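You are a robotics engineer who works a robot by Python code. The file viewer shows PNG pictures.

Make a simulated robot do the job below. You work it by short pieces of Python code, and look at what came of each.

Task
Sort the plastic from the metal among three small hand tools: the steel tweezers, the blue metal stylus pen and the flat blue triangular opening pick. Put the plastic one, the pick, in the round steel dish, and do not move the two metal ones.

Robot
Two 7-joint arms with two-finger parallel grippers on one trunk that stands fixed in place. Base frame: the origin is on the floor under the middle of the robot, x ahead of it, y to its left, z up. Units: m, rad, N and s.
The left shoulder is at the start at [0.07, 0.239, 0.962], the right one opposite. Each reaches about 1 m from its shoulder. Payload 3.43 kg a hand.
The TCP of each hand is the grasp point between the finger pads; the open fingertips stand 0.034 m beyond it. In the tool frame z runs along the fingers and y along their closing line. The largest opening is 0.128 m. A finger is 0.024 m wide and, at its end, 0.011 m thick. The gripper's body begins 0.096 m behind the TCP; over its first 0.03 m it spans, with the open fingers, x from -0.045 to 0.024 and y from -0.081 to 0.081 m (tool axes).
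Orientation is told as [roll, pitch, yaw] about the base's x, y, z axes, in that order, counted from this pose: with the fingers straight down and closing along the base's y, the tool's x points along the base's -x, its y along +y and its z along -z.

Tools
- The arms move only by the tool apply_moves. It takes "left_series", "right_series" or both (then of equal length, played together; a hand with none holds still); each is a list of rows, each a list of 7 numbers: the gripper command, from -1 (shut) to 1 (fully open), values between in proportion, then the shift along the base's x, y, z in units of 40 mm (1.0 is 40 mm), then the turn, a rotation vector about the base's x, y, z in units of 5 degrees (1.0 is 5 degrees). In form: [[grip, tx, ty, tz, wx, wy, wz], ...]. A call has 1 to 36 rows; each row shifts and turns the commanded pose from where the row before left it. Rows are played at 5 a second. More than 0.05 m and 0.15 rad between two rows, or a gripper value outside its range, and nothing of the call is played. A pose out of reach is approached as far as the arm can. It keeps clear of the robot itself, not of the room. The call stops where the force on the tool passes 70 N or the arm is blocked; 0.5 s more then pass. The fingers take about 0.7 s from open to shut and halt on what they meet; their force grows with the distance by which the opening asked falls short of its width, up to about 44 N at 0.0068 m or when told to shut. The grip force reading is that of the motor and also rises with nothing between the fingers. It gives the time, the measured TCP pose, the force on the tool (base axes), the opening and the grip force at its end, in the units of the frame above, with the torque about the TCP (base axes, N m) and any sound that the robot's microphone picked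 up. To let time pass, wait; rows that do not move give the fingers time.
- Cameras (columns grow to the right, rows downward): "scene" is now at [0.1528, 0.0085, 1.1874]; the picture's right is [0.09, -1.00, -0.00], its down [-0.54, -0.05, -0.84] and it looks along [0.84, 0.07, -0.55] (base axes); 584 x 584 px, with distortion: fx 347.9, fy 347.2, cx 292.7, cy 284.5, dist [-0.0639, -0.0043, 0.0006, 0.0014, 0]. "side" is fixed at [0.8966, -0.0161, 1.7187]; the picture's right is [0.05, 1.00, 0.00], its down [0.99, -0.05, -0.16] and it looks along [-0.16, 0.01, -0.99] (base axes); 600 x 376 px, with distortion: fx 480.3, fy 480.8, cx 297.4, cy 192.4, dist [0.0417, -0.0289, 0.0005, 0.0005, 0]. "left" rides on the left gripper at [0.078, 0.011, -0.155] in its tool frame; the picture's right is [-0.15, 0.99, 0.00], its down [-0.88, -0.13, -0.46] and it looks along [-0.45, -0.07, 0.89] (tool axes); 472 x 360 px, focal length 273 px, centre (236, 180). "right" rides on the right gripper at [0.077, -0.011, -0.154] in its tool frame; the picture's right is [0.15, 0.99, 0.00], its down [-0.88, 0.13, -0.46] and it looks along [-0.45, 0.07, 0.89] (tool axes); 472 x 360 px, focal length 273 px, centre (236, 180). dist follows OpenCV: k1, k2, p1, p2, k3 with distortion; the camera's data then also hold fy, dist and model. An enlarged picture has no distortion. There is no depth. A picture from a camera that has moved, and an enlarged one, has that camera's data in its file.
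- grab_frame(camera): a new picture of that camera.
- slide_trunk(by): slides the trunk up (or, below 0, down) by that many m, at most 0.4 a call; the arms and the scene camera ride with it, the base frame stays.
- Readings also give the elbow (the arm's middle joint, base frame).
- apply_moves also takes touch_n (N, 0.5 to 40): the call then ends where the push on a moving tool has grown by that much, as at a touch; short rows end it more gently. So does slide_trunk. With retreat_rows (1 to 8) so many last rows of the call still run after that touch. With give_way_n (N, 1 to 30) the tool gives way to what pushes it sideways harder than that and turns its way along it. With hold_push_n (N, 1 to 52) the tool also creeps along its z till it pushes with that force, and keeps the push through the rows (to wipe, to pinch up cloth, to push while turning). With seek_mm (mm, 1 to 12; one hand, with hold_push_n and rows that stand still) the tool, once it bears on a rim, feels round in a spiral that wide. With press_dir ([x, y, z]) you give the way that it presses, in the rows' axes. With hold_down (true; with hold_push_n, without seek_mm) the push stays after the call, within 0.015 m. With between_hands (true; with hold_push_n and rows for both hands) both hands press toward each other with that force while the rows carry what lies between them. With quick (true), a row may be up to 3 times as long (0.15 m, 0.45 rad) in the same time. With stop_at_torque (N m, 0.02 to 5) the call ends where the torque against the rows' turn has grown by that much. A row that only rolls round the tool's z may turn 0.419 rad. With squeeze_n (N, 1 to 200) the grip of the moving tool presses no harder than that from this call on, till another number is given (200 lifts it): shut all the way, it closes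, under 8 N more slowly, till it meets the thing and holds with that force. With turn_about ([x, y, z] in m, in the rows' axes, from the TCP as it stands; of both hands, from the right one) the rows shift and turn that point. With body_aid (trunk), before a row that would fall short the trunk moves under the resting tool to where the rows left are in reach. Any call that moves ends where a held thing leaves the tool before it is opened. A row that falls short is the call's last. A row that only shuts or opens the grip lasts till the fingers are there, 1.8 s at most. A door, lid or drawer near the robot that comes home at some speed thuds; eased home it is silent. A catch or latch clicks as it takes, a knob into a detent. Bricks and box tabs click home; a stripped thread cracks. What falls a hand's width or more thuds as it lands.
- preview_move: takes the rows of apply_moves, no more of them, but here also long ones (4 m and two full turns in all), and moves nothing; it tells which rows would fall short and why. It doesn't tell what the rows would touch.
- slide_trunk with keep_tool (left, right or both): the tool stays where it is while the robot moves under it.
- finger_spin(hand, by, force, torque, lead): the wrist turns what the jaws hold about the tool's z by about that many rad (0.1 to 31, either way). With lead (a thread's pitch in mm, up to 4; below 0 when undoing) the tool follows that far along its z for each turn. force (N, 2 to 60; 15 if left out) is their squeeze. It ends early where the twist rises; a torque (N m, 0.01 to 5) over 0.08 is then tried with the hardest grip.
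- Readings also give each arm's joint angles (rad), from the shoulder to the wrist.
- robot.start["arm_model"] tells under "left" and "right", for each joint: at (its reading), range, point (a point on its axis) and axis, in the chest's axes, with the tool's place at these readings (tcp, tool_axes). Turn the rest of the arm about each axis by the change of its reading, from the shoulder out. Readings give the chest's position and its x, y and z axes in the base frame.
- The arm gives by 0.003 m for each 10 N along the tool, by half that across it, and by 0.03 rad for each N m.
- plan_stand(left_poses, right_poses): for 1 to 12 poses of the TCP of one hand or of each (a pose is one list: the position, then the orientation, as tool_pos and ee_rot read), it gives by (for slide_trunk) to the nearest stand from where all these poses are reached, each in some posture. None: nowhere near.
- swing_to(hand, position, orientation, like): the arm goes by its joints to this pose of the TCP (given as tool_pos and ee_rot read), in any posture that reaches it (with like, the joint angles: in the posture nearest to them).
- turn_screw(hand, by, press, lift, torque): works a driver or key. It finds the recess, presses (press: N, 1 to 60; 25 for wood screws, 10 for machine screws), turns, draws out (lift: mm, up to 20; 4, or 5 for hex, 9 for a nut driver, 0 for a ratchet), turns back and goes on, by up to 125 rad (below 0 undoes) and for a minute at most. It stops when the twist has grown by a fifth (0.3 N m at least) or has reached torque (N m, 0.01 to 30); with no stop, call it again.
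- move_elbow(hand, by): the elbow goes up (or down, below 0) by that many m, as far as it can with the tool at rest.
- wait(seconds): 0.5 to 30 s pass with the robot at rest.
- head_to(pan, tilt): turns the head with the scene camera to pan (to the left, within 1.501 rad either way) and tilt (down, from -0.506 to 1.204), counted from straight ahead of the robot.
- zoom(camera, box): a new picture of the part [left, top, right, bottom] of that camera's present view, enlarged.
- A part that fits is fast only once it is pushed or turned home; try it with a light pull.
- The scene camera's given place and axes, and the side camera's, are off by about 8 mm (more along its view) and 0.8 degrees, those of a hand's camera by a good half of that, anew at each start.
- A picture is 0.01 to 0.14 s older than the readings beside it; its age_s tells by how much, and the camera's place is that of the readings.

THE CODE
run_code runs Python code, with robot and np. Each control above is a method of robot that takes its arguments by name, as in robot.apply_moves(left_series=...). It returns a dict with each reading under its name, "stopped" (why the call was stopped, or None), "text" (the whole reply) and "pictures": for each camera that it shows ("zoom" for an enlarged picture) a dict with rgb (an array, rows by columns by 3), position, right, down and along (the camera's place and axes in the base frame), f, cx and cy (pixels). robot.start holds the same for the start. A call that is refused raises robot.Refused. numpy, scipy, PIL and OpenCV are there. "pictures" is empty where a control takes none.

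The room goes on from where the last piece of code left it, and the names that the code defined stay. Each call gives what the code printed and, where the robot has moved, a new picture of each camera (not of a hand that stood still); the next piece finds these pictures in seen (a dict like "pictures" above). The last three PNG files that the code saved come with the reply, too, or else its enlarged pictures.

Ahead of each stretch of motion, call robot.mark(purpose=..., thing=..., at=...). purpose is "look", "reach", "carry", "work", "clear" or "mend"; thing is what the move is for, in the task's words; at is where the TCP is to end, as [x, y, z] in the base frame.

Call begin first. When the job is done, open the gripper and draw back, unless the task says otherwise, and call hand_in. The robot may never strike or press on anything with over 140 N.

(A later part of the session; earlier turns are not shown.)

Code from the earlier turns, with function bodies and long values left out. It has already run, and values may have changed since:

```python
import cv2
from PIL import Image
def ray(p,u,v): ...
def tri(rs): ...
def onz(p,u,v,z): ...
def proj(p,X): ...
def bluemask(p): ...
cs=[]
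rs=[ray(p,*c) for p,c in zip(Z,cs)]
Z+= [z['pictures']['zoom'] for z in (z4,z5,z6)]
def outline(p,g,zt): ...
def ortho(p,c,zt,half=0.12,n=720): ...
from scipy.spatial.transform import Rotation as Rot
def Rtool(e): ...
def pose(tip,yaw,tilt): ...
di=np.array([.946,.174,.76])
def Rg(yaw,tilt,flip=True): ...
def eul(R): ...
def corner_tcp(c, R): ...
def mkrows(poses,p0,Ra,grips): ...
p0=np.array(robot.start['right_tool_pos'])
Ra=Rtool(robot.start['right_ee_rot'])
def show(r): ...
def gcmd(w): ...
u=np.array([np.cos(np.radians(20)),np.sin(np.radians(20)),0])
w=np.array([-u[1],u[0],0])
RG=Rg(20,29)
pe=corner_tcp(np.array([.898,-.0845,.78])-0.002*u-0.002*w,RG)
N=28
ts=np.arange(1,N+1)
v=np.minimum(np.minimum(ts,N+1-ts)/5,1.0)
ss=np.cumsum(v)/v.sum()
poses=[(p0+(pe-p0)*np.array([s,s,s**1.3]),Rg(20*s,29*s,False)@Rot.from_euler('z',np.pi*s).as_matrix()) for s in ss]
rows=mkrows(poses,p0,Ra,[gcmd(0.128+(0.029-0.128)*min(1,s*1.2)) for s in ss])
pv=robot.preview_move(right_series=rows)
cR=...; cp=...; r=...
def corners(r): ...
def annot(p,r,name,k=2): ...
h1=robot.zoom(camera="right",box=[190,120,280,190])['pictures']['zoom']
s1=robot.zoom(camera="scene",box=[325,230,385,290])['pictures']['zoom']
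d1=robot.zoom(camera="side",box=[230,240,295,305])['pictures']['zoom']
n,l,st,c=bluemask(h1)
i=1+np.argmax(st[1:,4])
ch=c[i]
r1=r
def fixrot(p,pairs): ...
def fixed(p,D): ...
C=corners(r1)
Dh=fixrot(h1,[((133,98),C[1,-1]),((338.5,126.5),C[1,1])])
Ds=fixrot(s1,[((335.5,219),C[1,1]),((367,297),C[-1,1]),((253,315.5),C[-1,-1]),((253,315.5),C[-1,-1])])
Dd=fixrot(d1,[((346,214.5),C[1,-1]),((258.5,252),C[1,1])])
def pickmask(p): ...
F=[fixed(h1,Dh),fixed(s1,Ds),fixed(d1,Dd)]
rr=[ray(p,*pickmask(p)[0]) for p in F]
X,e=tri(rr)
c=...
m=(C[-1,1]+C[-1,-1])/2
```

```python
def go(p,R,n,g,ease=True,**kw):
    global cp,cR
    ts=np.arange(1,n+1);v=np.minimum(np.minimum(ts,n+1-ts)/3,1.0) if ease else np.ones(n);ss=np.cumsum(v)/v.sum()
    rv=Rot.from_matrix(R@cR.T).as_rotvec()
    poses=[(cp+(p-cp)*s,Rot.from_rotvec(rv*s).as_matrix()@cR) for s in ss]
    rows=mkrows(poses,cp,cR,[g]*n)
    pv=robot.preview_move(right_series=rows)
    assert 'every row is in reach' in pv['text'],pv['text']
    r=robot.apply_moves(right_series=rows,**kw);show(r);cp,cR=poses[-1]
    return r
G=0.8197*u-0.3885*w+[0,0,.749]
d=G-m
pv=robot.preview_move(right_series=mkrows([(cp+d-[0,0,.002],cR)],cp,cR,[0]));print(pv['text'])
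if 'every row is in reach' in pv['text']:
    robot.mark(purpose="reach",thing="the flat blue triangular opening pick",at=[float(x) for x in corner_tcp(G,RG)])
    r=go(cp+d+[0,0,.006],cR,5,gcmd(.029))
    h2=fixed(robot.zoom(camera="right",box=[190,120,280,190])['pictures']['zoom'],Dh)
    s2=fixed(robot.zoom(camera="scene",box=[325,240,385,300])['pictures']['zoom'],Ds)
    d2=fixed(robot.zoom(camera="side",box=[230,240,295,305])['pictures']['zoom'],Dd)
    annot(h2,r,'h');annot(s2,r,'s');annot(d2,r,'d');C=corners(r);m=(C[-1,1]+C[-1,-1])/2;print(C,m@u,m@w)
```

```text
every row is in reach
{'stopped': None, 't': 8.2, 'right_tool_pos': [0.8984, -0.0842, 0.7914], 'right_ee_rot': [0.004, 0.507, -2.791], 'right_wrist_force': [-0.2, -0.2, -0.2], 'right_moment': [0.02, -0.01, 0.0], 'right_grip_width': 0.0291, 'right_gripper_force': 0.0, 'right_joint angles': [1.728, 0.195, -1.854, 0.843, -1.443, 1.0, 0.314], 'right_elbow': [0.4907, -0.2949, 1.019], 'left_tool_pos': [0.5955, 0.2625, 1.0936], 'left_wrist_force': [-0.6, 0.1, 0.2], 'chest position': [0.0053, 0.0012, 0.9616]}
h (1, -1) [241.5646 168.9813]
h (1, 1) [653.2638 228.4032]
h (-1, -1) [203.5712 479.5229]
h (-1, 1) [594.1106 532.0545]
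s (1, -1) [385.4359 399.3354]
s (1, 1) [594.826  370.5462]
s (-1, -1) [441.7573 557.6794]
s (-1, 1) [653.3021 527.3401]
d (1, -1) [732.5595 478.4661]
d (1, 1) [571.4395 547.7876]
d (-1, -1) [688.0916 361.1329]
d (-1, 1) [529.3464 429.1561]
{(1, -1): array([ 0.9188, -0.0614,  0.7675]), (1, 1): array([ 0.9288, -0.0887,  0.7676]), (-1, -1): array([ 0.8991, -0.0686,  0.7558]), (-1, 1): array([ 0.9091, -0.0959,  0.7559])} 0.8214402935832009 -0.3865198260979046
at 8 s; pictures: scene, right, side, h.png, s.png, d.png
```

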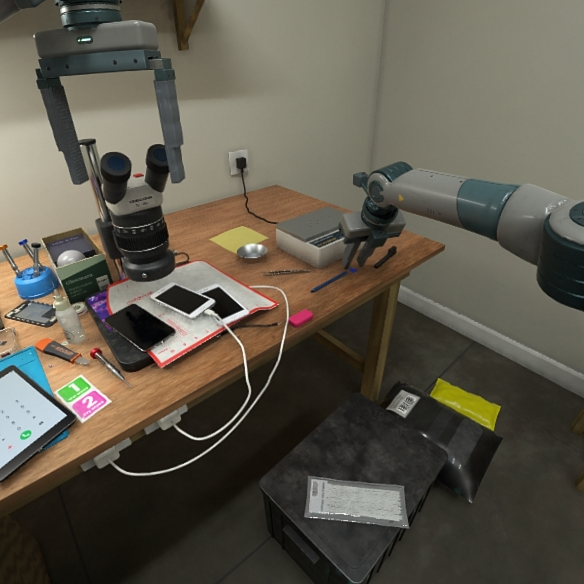

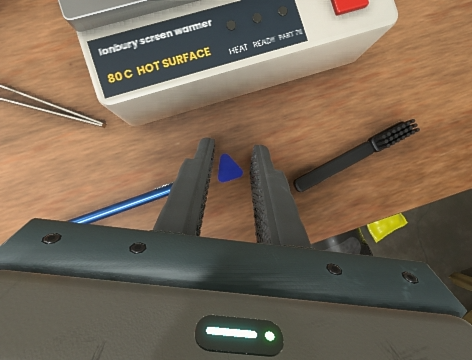

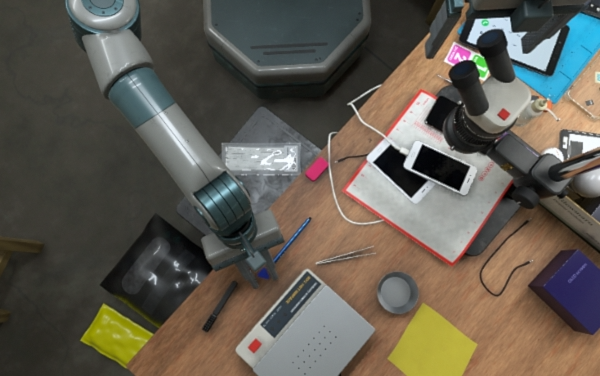

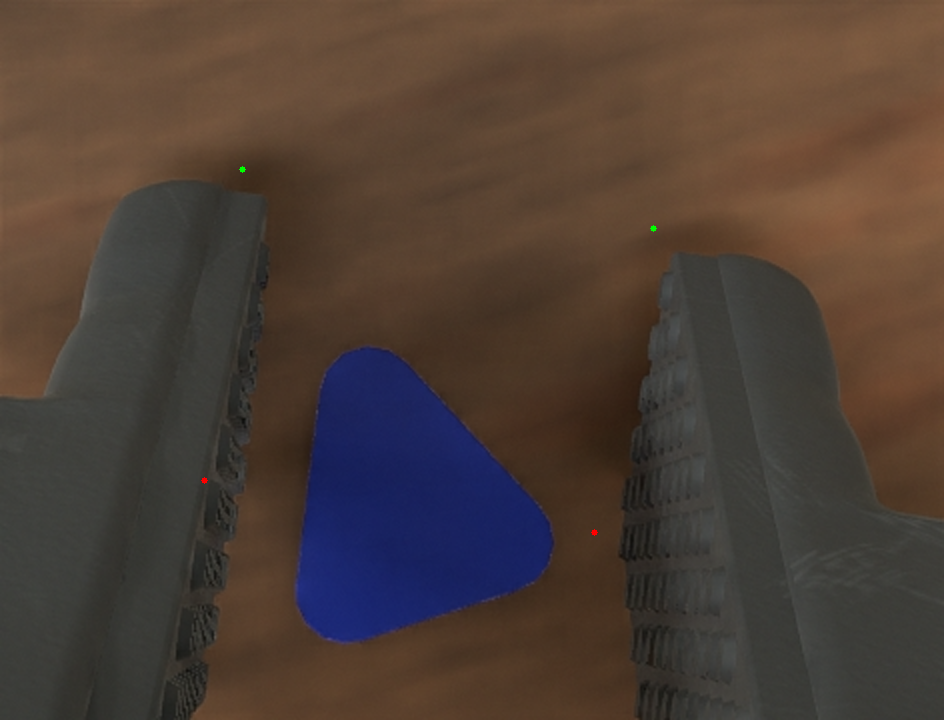

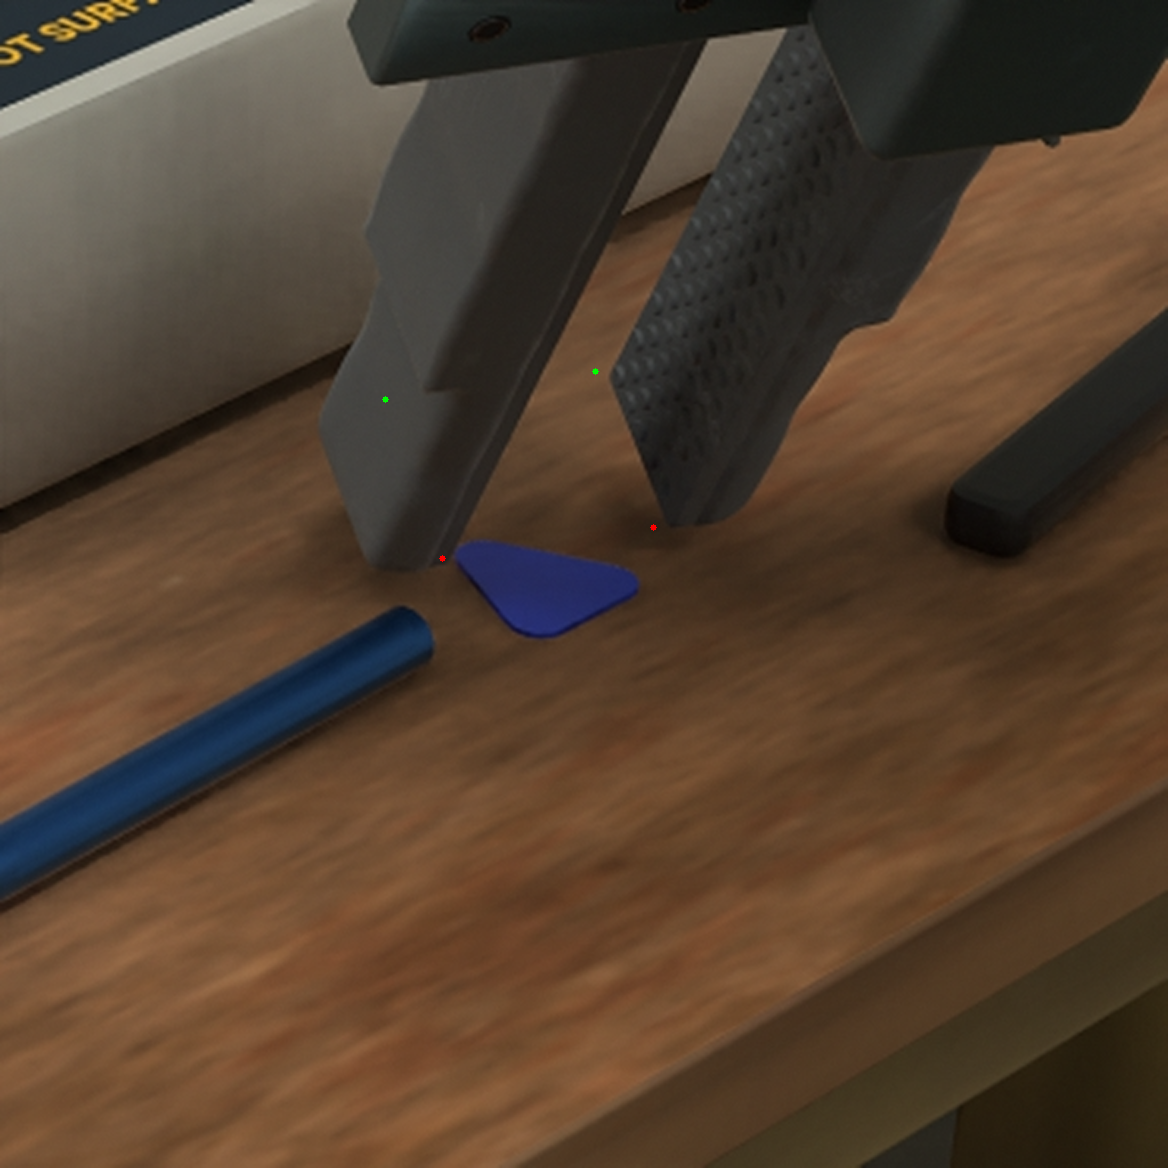

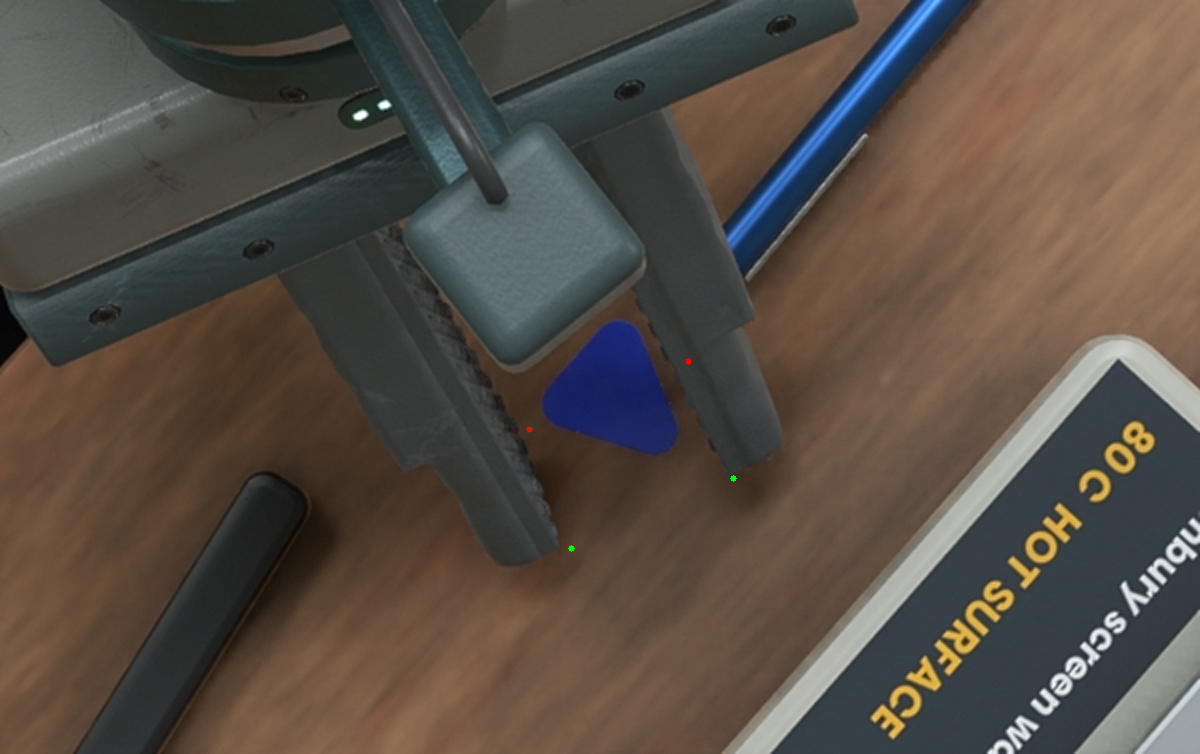

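```python
h2b=fixed(h2,fixrot(h2,[((133,98),C[1,-1]),((338.5,126.5),C[1,1])]))
s2b=fixed(s2,fixrot(s2,[((305,188),C[1,1]),((335,264),C[-1,1]),((223,282.5),C[-1,-1]),((223,282.5),C[-1,-1])]))
d2b=fixed(d2,fixrot(d2,[((364,236),C[1,-1]),((280,274),C[1,1])]))
F=[h2b,s2b,d2b]
rr=[ray(p,*pickmask(p)[0]) for p in F];print([pickmask(p)[0] for p in F])
X,e=tri(rr);print(X,e)
for p in F:
    c,cn=pickmask(p);P=np.array([onz(p,a,b,X[2]) for a,b in cn])-m;U=P@u;W=P@w
    print('vertex u',U[W<W.min()+0.0004].mean(),'w',W.min(),W.max(),'dz',X[2]-m[2])
```

```text
[array([202.1454, 253.8997]), array([271.8529, 292.9017]), array([306.2233, 196.0004])]
[ 0.9048 -0.0807  0.7498] [np.float64(0.0007929016611895691), np.float64(0.000334854679052971), np.float64(0.000629015718612974)]
vertex u 0.00047554296088564484 w -0.010038137981193072 0.008798783430118315 dz -0.00601951115796584
vertex u 0.0004259562436409779 w -0.010987857304585787 0.009072697728266476 dz -0.00601951115796584
vertex u -0.0008964624684970566 w -0.010436878710100406 0.009269272178437453 dz -0.00601951115796584
at 8 s; pictures: none, as the robot has not moved
```

```python
g=gcmd(.029)
dxy=(-0.0003*u-0.0005*w)/2
rows=[[g,dxy[0]/.04,dxy[1]/.04,-.002/.04,0,0,0]]*2+[[g,0,0,-.0006/.04,0,0,0]]*10
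r=robot.apply_moves(right_series=rows,touch_n=2.0);show(r);print(r['text'])
h3=fixed(robot.zoom(camera="right",box=[190,120,280,190])['pictures']['zoom'],Dh)
s3=fixed(robot.zoom(camera="scene",box=[330,245,380,295])['pictures']['zoom'],Ds)
annot(h3,r,'h');annot(s3,r,'s');C=corners(r);m=(C[-1,1]+C[-1,-1])/2;print(C,m@u,m@w)
```

```text
{'stopped': "stopped in row 9 (right hand): the force on the tool changed by as much as was asked; the commanded pose now lies on the row's line, as far along as the tool got", 't': 10.4, 'right_tool_pos': [0.8984, -0.0854, 0.7856], 'right_ee_rot': [0.001, 0.502, -2.792], 'right_wrist_force': [-1.6, 0.2, 0.3], 'right_moment': [0.02, 0.02, 0.0], 'right_grip_width': 0.029, 'right_gripper_force': 0.2, 'right_joint angles': [1.721, 0.199, -1.854, 0.843, -1.445, 0.995, 0.312], 'right_elbow': [0.4916, -0.2933, 1.0167], 'left_tool_pos': [0.5953, 0.2626, 1.0936], 'left_wrist_force': [-1.0, -0.4, -0.2], 'chest position': [0.005, 0.0012, 0.9616]}
t: 10.4
left_tool_pos: [0.5953, 0.2626, 1.0936]
left_ee_rot: [-0.001, 0.001, -0.001]
left_wrist_force: [-1.0, -0.4, -0.2]
left_moment: [0.02, 0.0, 0.01]
left_grip_width: 0.1281
left_gripper_force: 0.1
left_joint angles: [2.192, 0.623, -1.574, 1.358, 2.016, -2.012, 0.836]
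left_elbow: [0.3694, 0.4642, 1.1751]
right_tool_pos: [0.8984, -0.0854, 0.7856]
right_ee_rot: [0.001, 0.502, -2.792]
right_wrist_force: [-1.6, 0.2, 0.3]
right_moment: [0.02, 0.02, 0.0]
right_grip_width: 0.029
right_gripper_force: 0.2
right_joint angles: [1.721, 0.199, -1.854, 0.843, -1.445, 0.995, 0.312]
right_elbow: [0.4916, -0.2933, 1.0167]
right joints allow a turn about the tool's z of: [2.793, -3.316]
trunk travel left (down, up): [-0.442, 0.498]
chest position: [0.005, 0.0012, 0.9616]
chest axes: [[1.0, 0.0001, -0.0047], [-0.0001, 1.0, -0.0008], [0.0047, 0.0008, 1.0]]
head pan, tilt: [0.089, 0.572]
stopped in row 9 (right hand): the force on the tool changed by as much as was asked; the commanded pose now lies on the row's line, as far along as the tool got
h (1, -1) [255.1209 172.2132]
h (1, 1) [663.191  229.5678]
h (-1, -1) [217.3887 482.0043]
h (-1, 1) [604.8328 532.6136]
s (1, -1) [354.5685 412.2863]
s (1, 1) [603.5359 378.2388]
s (-1, -1) [422.009  601.3446]
s (-1, 1) [673.5562 565.4463]
{(1, -1): array([ 0.9187, -0.0626,  0.7616]), (1, 1): array([ 0.9286, -0.0899,  0.7616]), (-1, -1): array([ 0.8989, -0.0698,  0.75  ]), (-1, 1): array([ 0.9089, -0.0971,  0.75  ])} 0.8208519870054336 -0.3875515697010607
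at 10 s; pictures: scene, right, side, h.png, s.png
```

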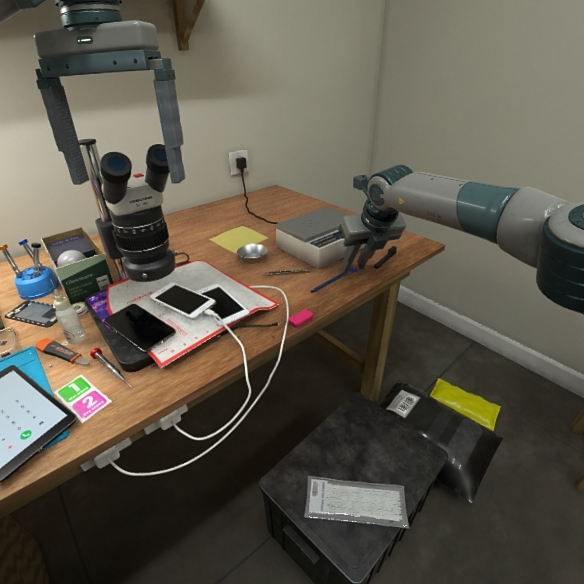

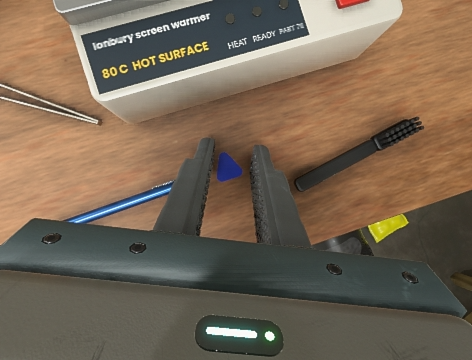

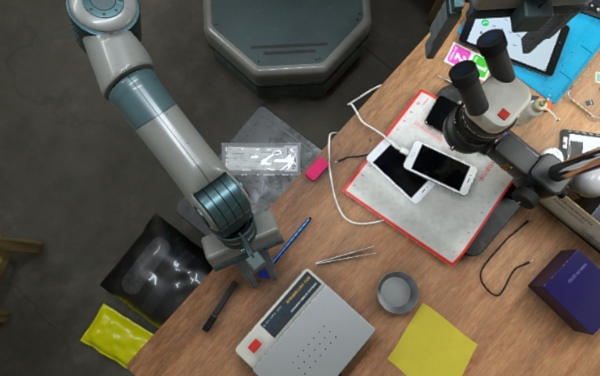

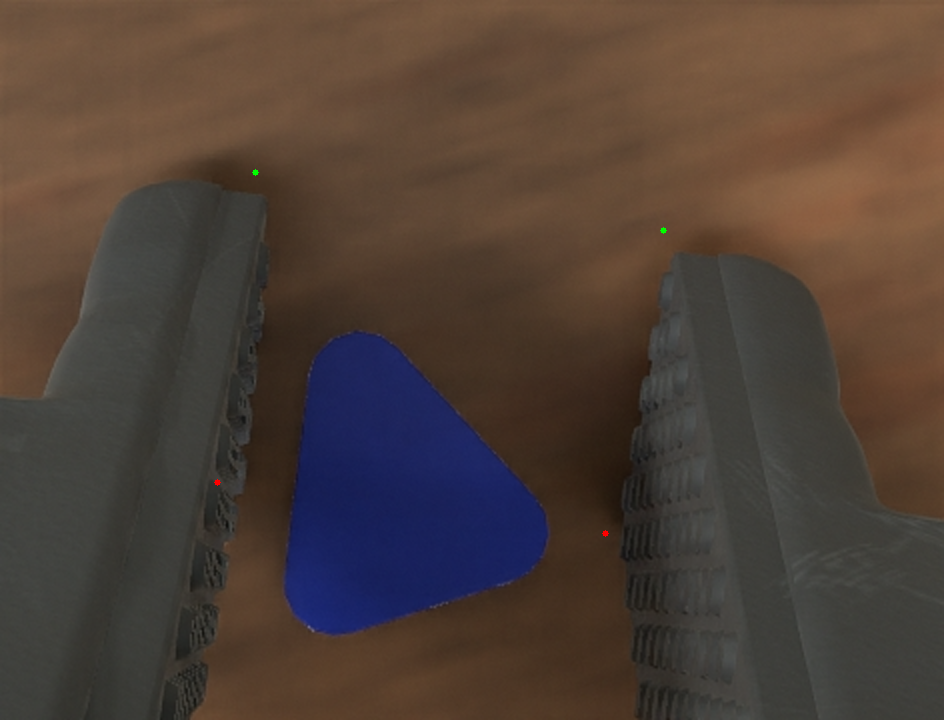

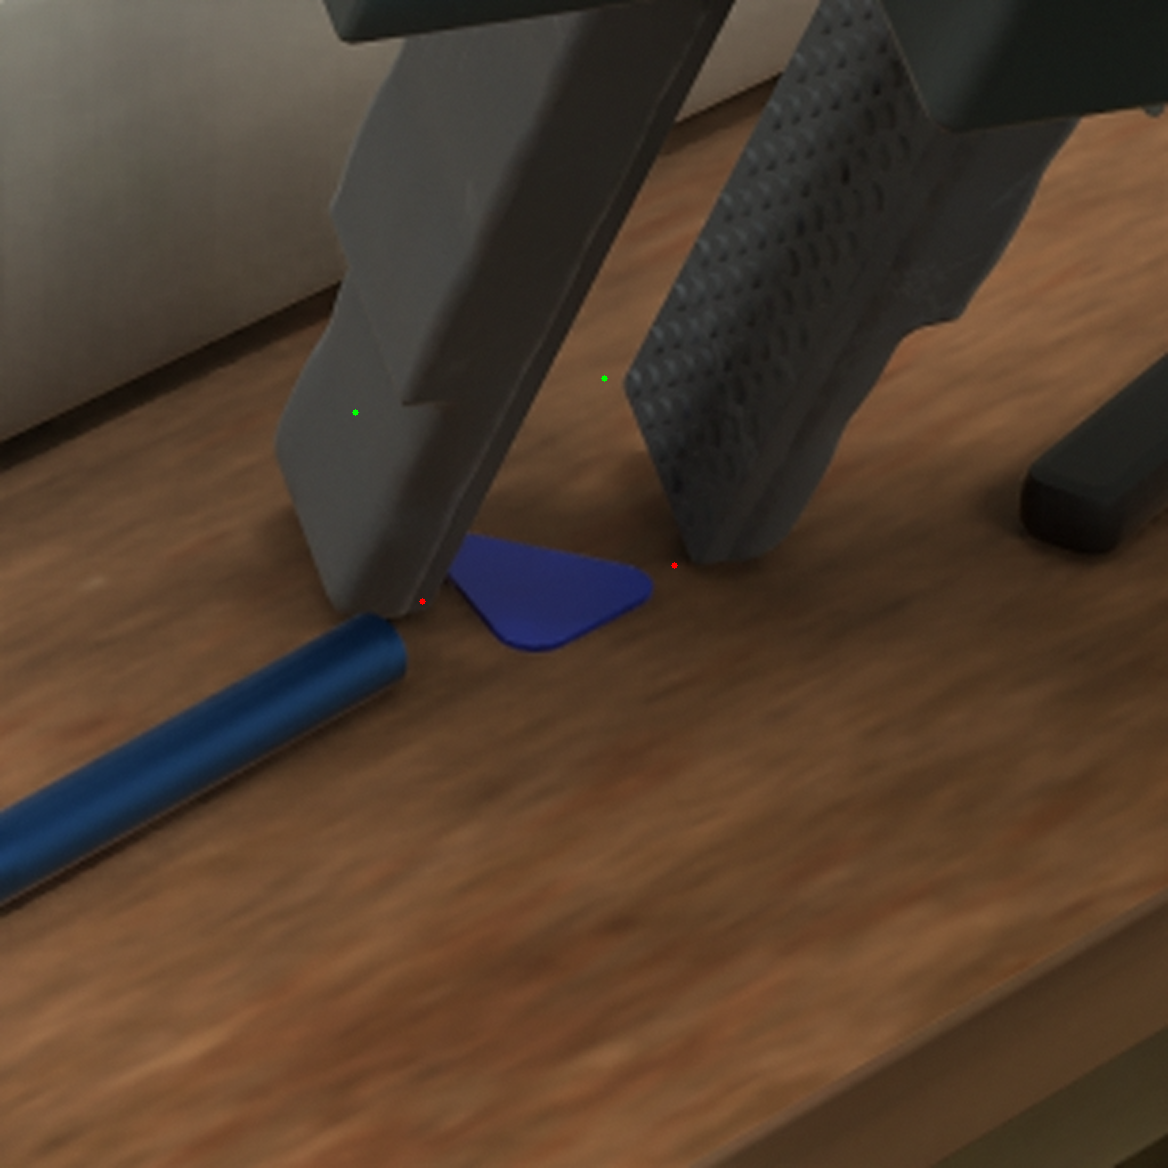

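```python
r3=r
r=robot.apply_moves(right_series=[[g,0,0,-.0004/.04,0,0,0],[-1,0,0,0,0,0,0],[-1,0,0,0,0,0,0]],squeeze_n=4);show(r)
def look3(r,sb=[330,245,380,295]):
    h=fixed(robot.zoom(camera="right",box=[190,120,280,190])['pictures']['zoom'],Dh)
    s=fixed(robot.zoom(camera="scene",box=sb)['pictures']['zoom'],Ds)
    annot(h,r,'h');annot(s,r,'s');C=corners(r);print((C[-1,1]+C[-1,-1])/2)
    return h,s
h4,s4=look3(r)
```

```text
{'stopped': None, 't': 12.9, 'right_tool_pos': [0.8974, -0.0869, 0.7856], 'right_ee_rot': [0.002, 0.499, -2.788], 'right_wrist_force': [-0.5, -1.1, 2.3], 'right_moment': [-0.02, 0.05, -0.03], 'right_grip_width': 0.0, 'right_gripper_force': 19.8, 'right_joint angles': [1.719, 0.195, -1.852, 0.833, -1.442, 1.002, 0.304], 'right_elbow': [0.4921, -0.2932, 1.0154], 'left_tool_pos': [0.5952, 0.2625, 1.0938], 'left_wrist_force': [-0.7, 0.8, 0.0], 'chest position': [0.0048, 0.0011, 0.9616]}
h (1, -1) [478.693  226.6766]
h (1, 1) [478.693  226.6766]
h (-1, -1) [429.9137 531.1889]
h (-1, 1) [429.9137 531.1889]
s (1, -1) [491.7497 402.9326]
s (1, 1) [491.7497 402.9326]
s (-1, -1) [561.6435 590.821 ]
s (-1, 1) [561.6435 590.821 ]
[ 0.9028 -0.085   0.75  ]
at 13 s; pictures: scene, right, side, h.png, s.png
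```

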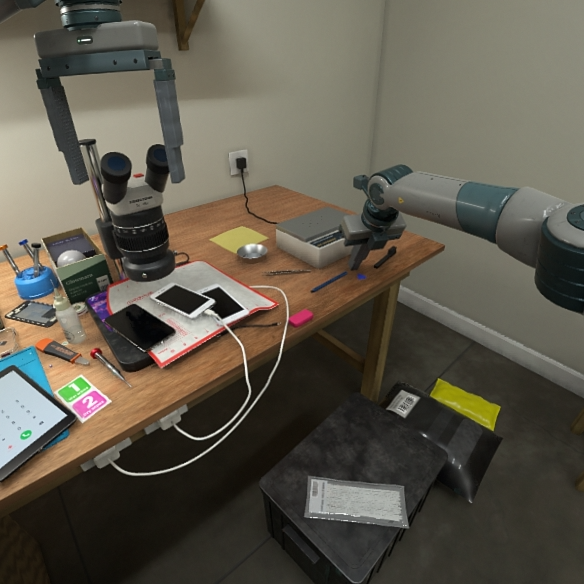

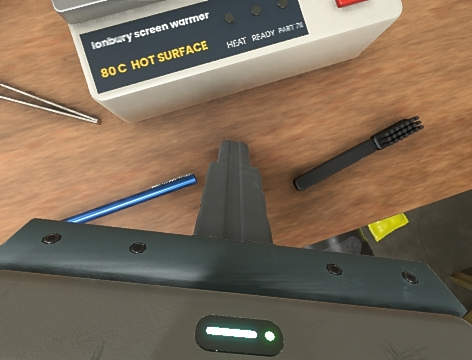

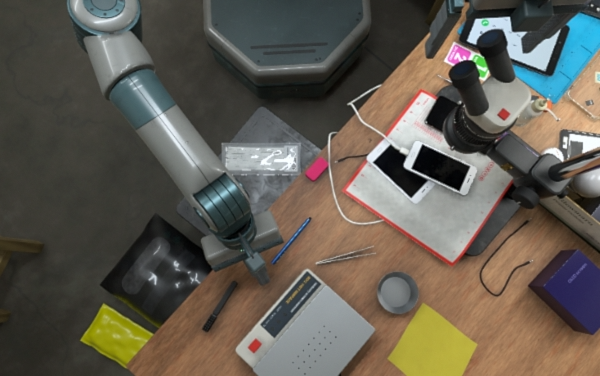

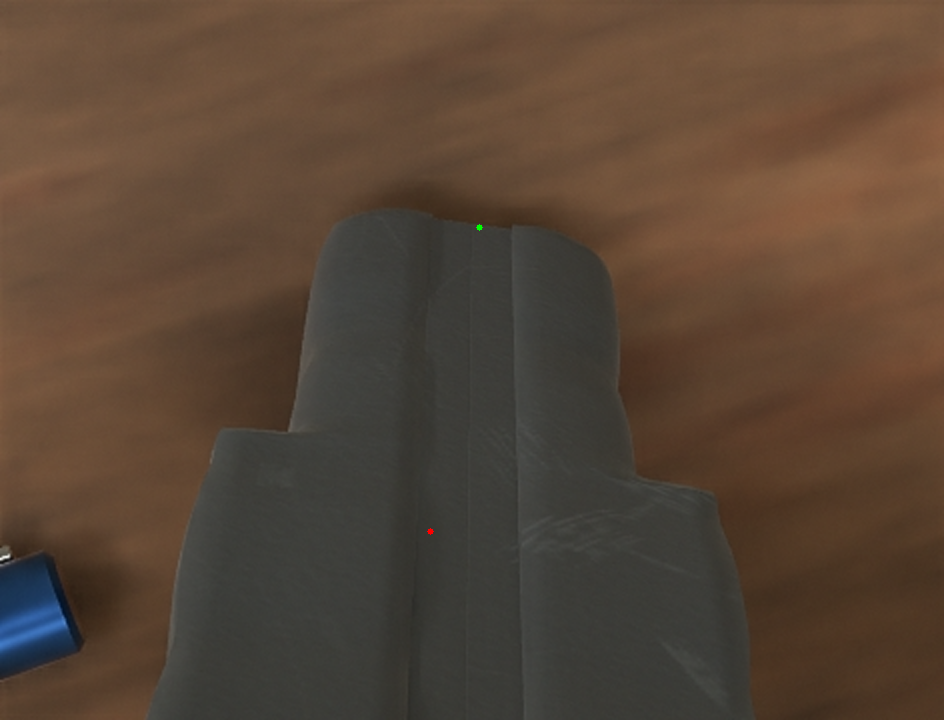

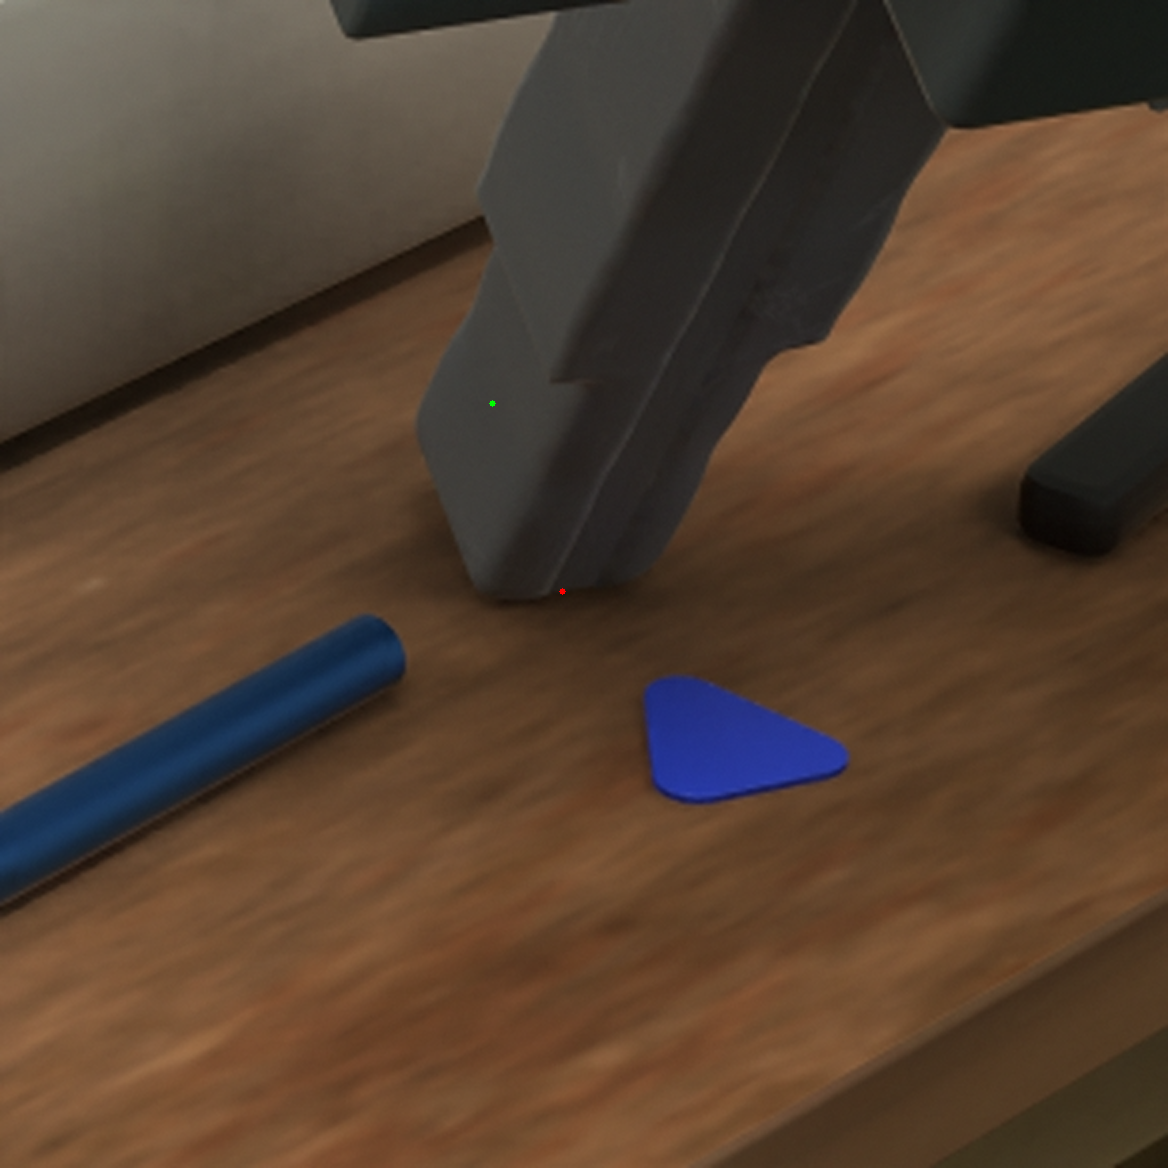

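```python
r4=r
c,cn=pickmask(s4);pc=onz(s4,*c,.7505);P=np.array([onz(s4,a,b,.7505) for a,b in cn])-pc
print(pc,[(a,round(float(1000*np.max(P[:,:2]@[np.cos(np.radians(a)),np.sin(np.radians(a))])),1)) for a in range(0,360,10)])
s5=fixed(robot.zoom(camera="scene",box=[325,250,405,330])['pictures']['zoom'],Ds)
Image.fromarray(cv2.resize(s5['rgb'],None,fx=2,fy=2,interpolation=cv2.INTER_CUBIC)).save('s.png')
cen=(.86,-.12)
Image.fromarray(np.hstack([ortho(s5,cen,.75,.06,600),ortho(fixed(Z[1],Dd),cen,.75,.06,600)])).save('o.png')
s6=robot.zoom(camera="scene",box=[415,225,465,275])['pictures']['zoom']
Image.fromarray(s6['rgb']).save('c.png')
```

```text
[ 0.8723 -0.0998  0.7505] [(0, 12.8), (10, 13.3), (20, 13.6), (30, 13.6), (40, 13.3), (50, 12.6), (60, 11.7), (70, 10.6), (80, 9.2), (90, 8.3), (100, 9.5), (110, 10.6), (120, 11.5), (130, 12.2), (140, 12.5), (150, 12.7), (160, 12.7), (170, 12.3), (180, 11.5), (190, 10.7), (200, 9.7), (210, 9.5), (220, 10.4), (230, 11.1), (240, 11.6), (250, 11.9), (260, 12.1), (270, 12.0), (280, 11.7), (290, 11.2), (300, 10.5), (310, 9.6), (320, 8.5), (330, 9.9), (340, 11.1), (350, 12.2)]
at 13 s; pictures: s.png, o.png, c.png
```

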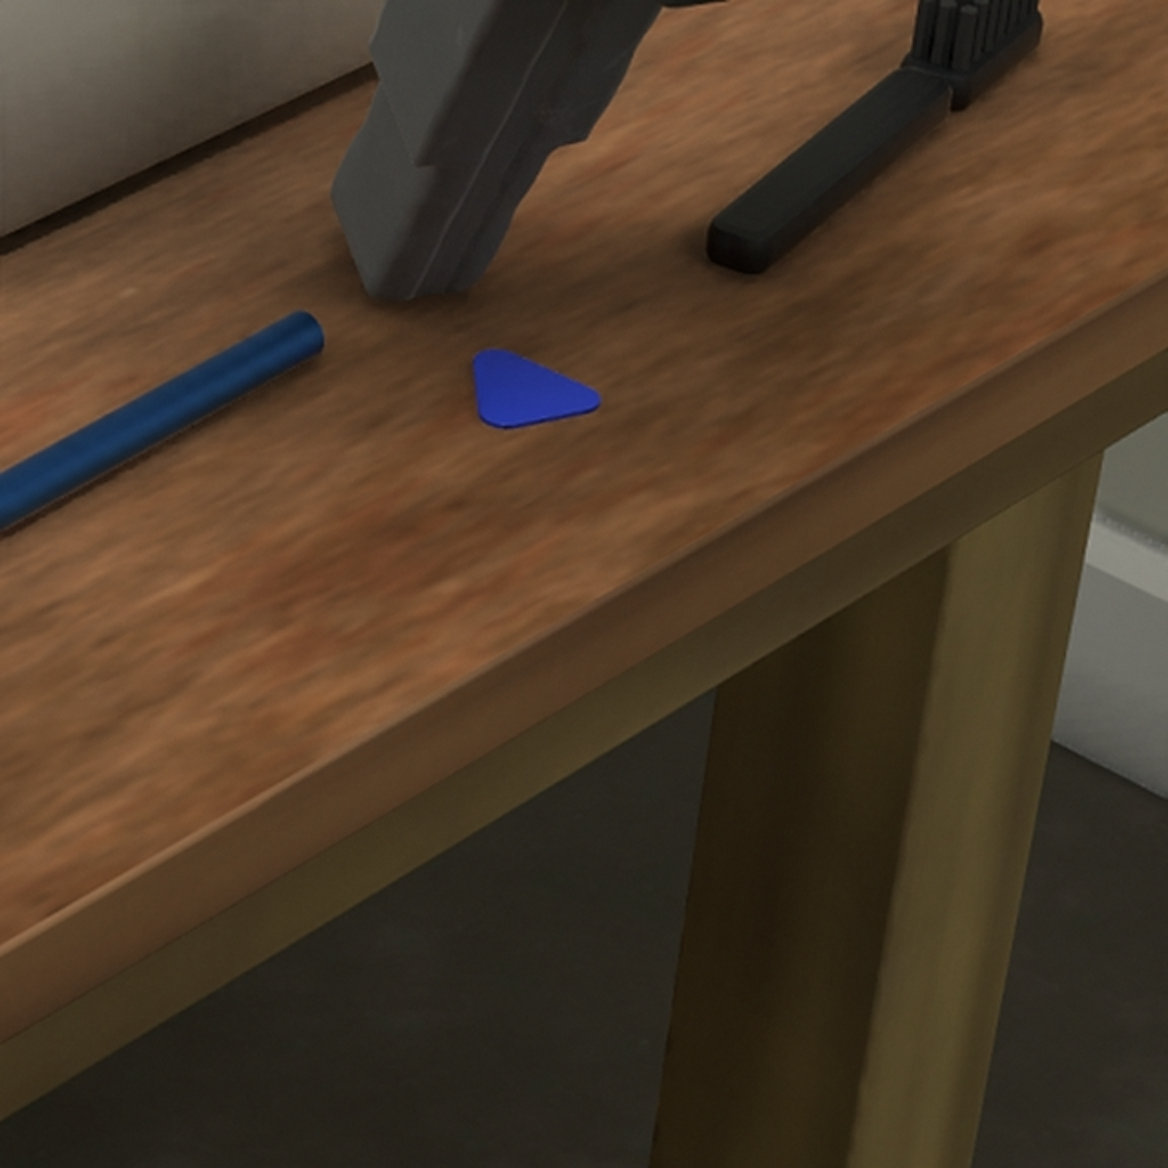

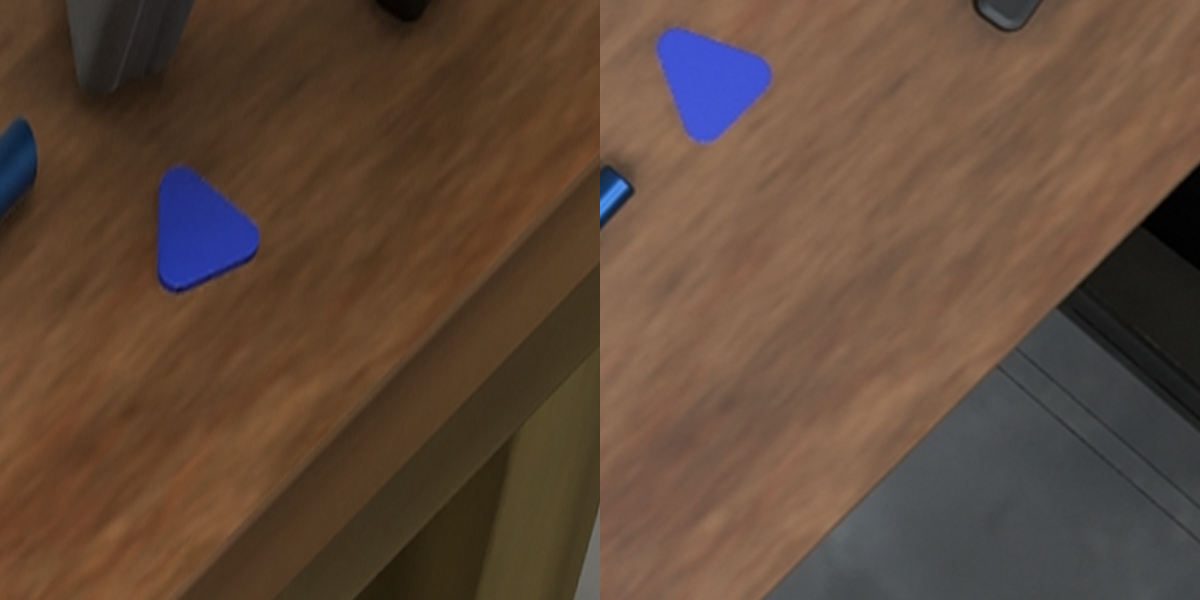

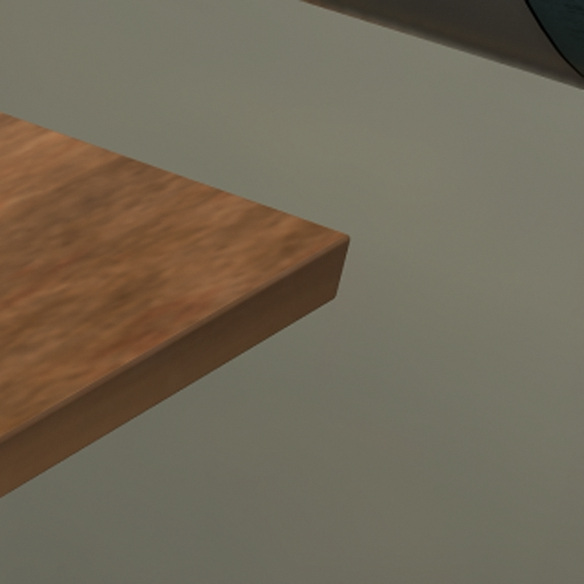

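```python
cp=cp+2*dxy+[0,0,-.0062];print(cp,cp+cR@[-.012,0,.034])
nin=np.array([1,1,0])/np.sqrt(2);al=np.array([1,-1,0])/np.sqrt(2);E=0.7073/np.sqrt(2)
def Rr(yaw,tilt,roll): return Rg(yaw,tilt)@Rot.from_euler('z',roll,degrees=True).as_matrix()
def tip_tcp(t,R): return np.array(t)-0.034*R[:,2]
pe_=pc-nin*(pc@nin-E)
for roll in (90,-90):
    poses=[(corner_tcp(pc,RG),RG),(corner_tcp(pe_,RG),RG),(corner_tcp(pe_+[0,0,.02],RG),RG)]
    for s in np.linspace(.1,1,10):
        R=Rr(20+25*s,29+61*s,roll*s);poses.append((tip_tcp(pe_-nin*.03*s+[0,0,.03*(1-s**3)],R),R))
    poses.append((tip_tcp(pe_,R),R));poses.append((tip_tcp(pe_+[0,0,.04],R),R))
    print('cam side',R[:,0])
    for s in np.linspace(.1,1,10):
        R=Rr(45-20*s,90-27*s,roll*(1-s));poses.append((tip_tcp(pe_*(1-s)+di*s+[0,0,.07],R),R))
    poses.append((tip_tcp(di+[0,0,.008],R),R))
    print(roll,robot.preview_move(right_series=mkrows(poses,cp,cR,[-1]*40))['text'])
```

```text
[ 0.8987 -0.0861  0.7853] [ 0.9043 -0.0841  0.7497]
cam side [ 0.7071 -0.7071  0.    ]
90 every row is in reach
cam side [-0.7071  0.7071  0.    ]
-90 every row is in reach
at 13 s; pictures: scene, side
```

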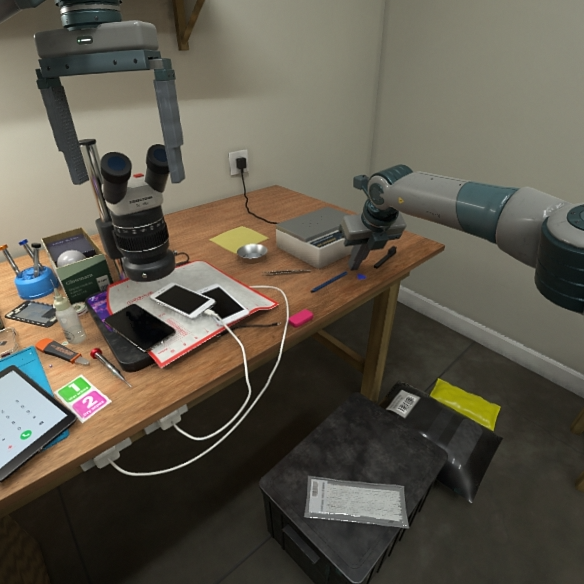

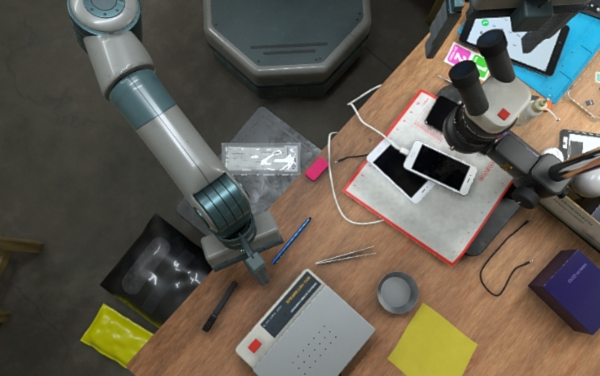

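```python
fc=onz(s4,279,296.5,.75);print(fc)
d=pc-fc+0.001*u;d[2]=0;print(d)
robot.mark(purpose="mend",thing="the opening pick: set the fingertips on it to slide it to the table's edge",at=[float(x) for x in cp+d+[0,0,.001]])
poses=[(cp+d*s+[0,0,z],cR) for s,z in [(0.03,.004),(.25,.008),(.6,.009),(.9,.007),(1,.004)]]
r=robot.apply_moves(right_series=mkrows(poses,cp,cR,[-1]*5));show(r);cp=poses[-1][0]
zb=r['right_tool_pos'][2]
r=robot.apply_moves(right_series=[[-1,0,0,-.0007/.04,0,0,0]]*7,touch_n=3.0);show(r)
cp=cp+[0,0,(r['right_tool_pos'][2]-zb) if r['stopped'] else -.0049]
h5,s5=look3(r,[335,250,385,300])
```

```text
[ 0.9023 -0.0845  0.75  ]
[-0.0291 -0.015   0.    ]
{'stopped': None, 't': 14.4, 'right_tool_pos': [0.8685, -0.1013, 0.7883], 'right_ee_rot': [0.0, 0.499, -2.788], 'right_wrist_force': [-0.1, -0.3, 0.8], 'right_moment': [-0.01, 0.0, 0.0], 'right_grip_width': 0.0, 'right_gripper_force': 20.4, 'right_joint angles': [1.763, 0.298, -1.881, 1.056, -1.492, 0.979, 0.435], 'right_elbow': [0.4856, -0.337, 1.0316], 'left_tool_pos': [0.5955, 0.2624, 1.0937], 'left_wrist_force': [0.4, 0.3, 0.6], 'chest position': [0.0052, 0.0011, 0.9616]}
{'stopped': "stopped in row 7 (right hand): the force on the tool changed by as much as was asked; the commanded pose now lies on the row's line, as far along as the tool got", 't': 16.3, 'right_tool_pos': [0.8689, -0.101, 0.7857], 'right_ee_rot': [0.0, 0.499, -2.79], 'right_wrist_force': [-0.2, 0.3, 1.7], 'right_moment': [-0.02, 0.01, -0.01], 'right_grip_width': 0.0, 'right_gripper_force': 20.6, 'right_joint angles': [1.759, 0.295, -1.88, 1.051, -1.492, 0.979, 0.433], 'right_elbow': [0.4847, -0.3338, 1.0302], 'left_tool_pos': [0.5955, 0.2623, 1.0936], 'left_wrist_force': [1.1, -0.6, -0.4], 'chest position': [0.005, 0.0011, 0.9616]}
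h (1, -1) [465.8148 209.7067]
h (1, 1) [465.8148 209.7067]
h (-1, -1) [417.7061 513.1083]
h (-1, 1) [417.7061 513.1083]
s (1, -1) [526.7006 421.2702]
s (1, 1) [526.7006 421.2702]
s (-1, -1) [600.4278 616.9864]
s (-1, 1) [600.4278 616.9864]
[ 0.8743 -0.099   0.7501]
at 16 s; pictures: scene, right, side, h.png, s.png
```

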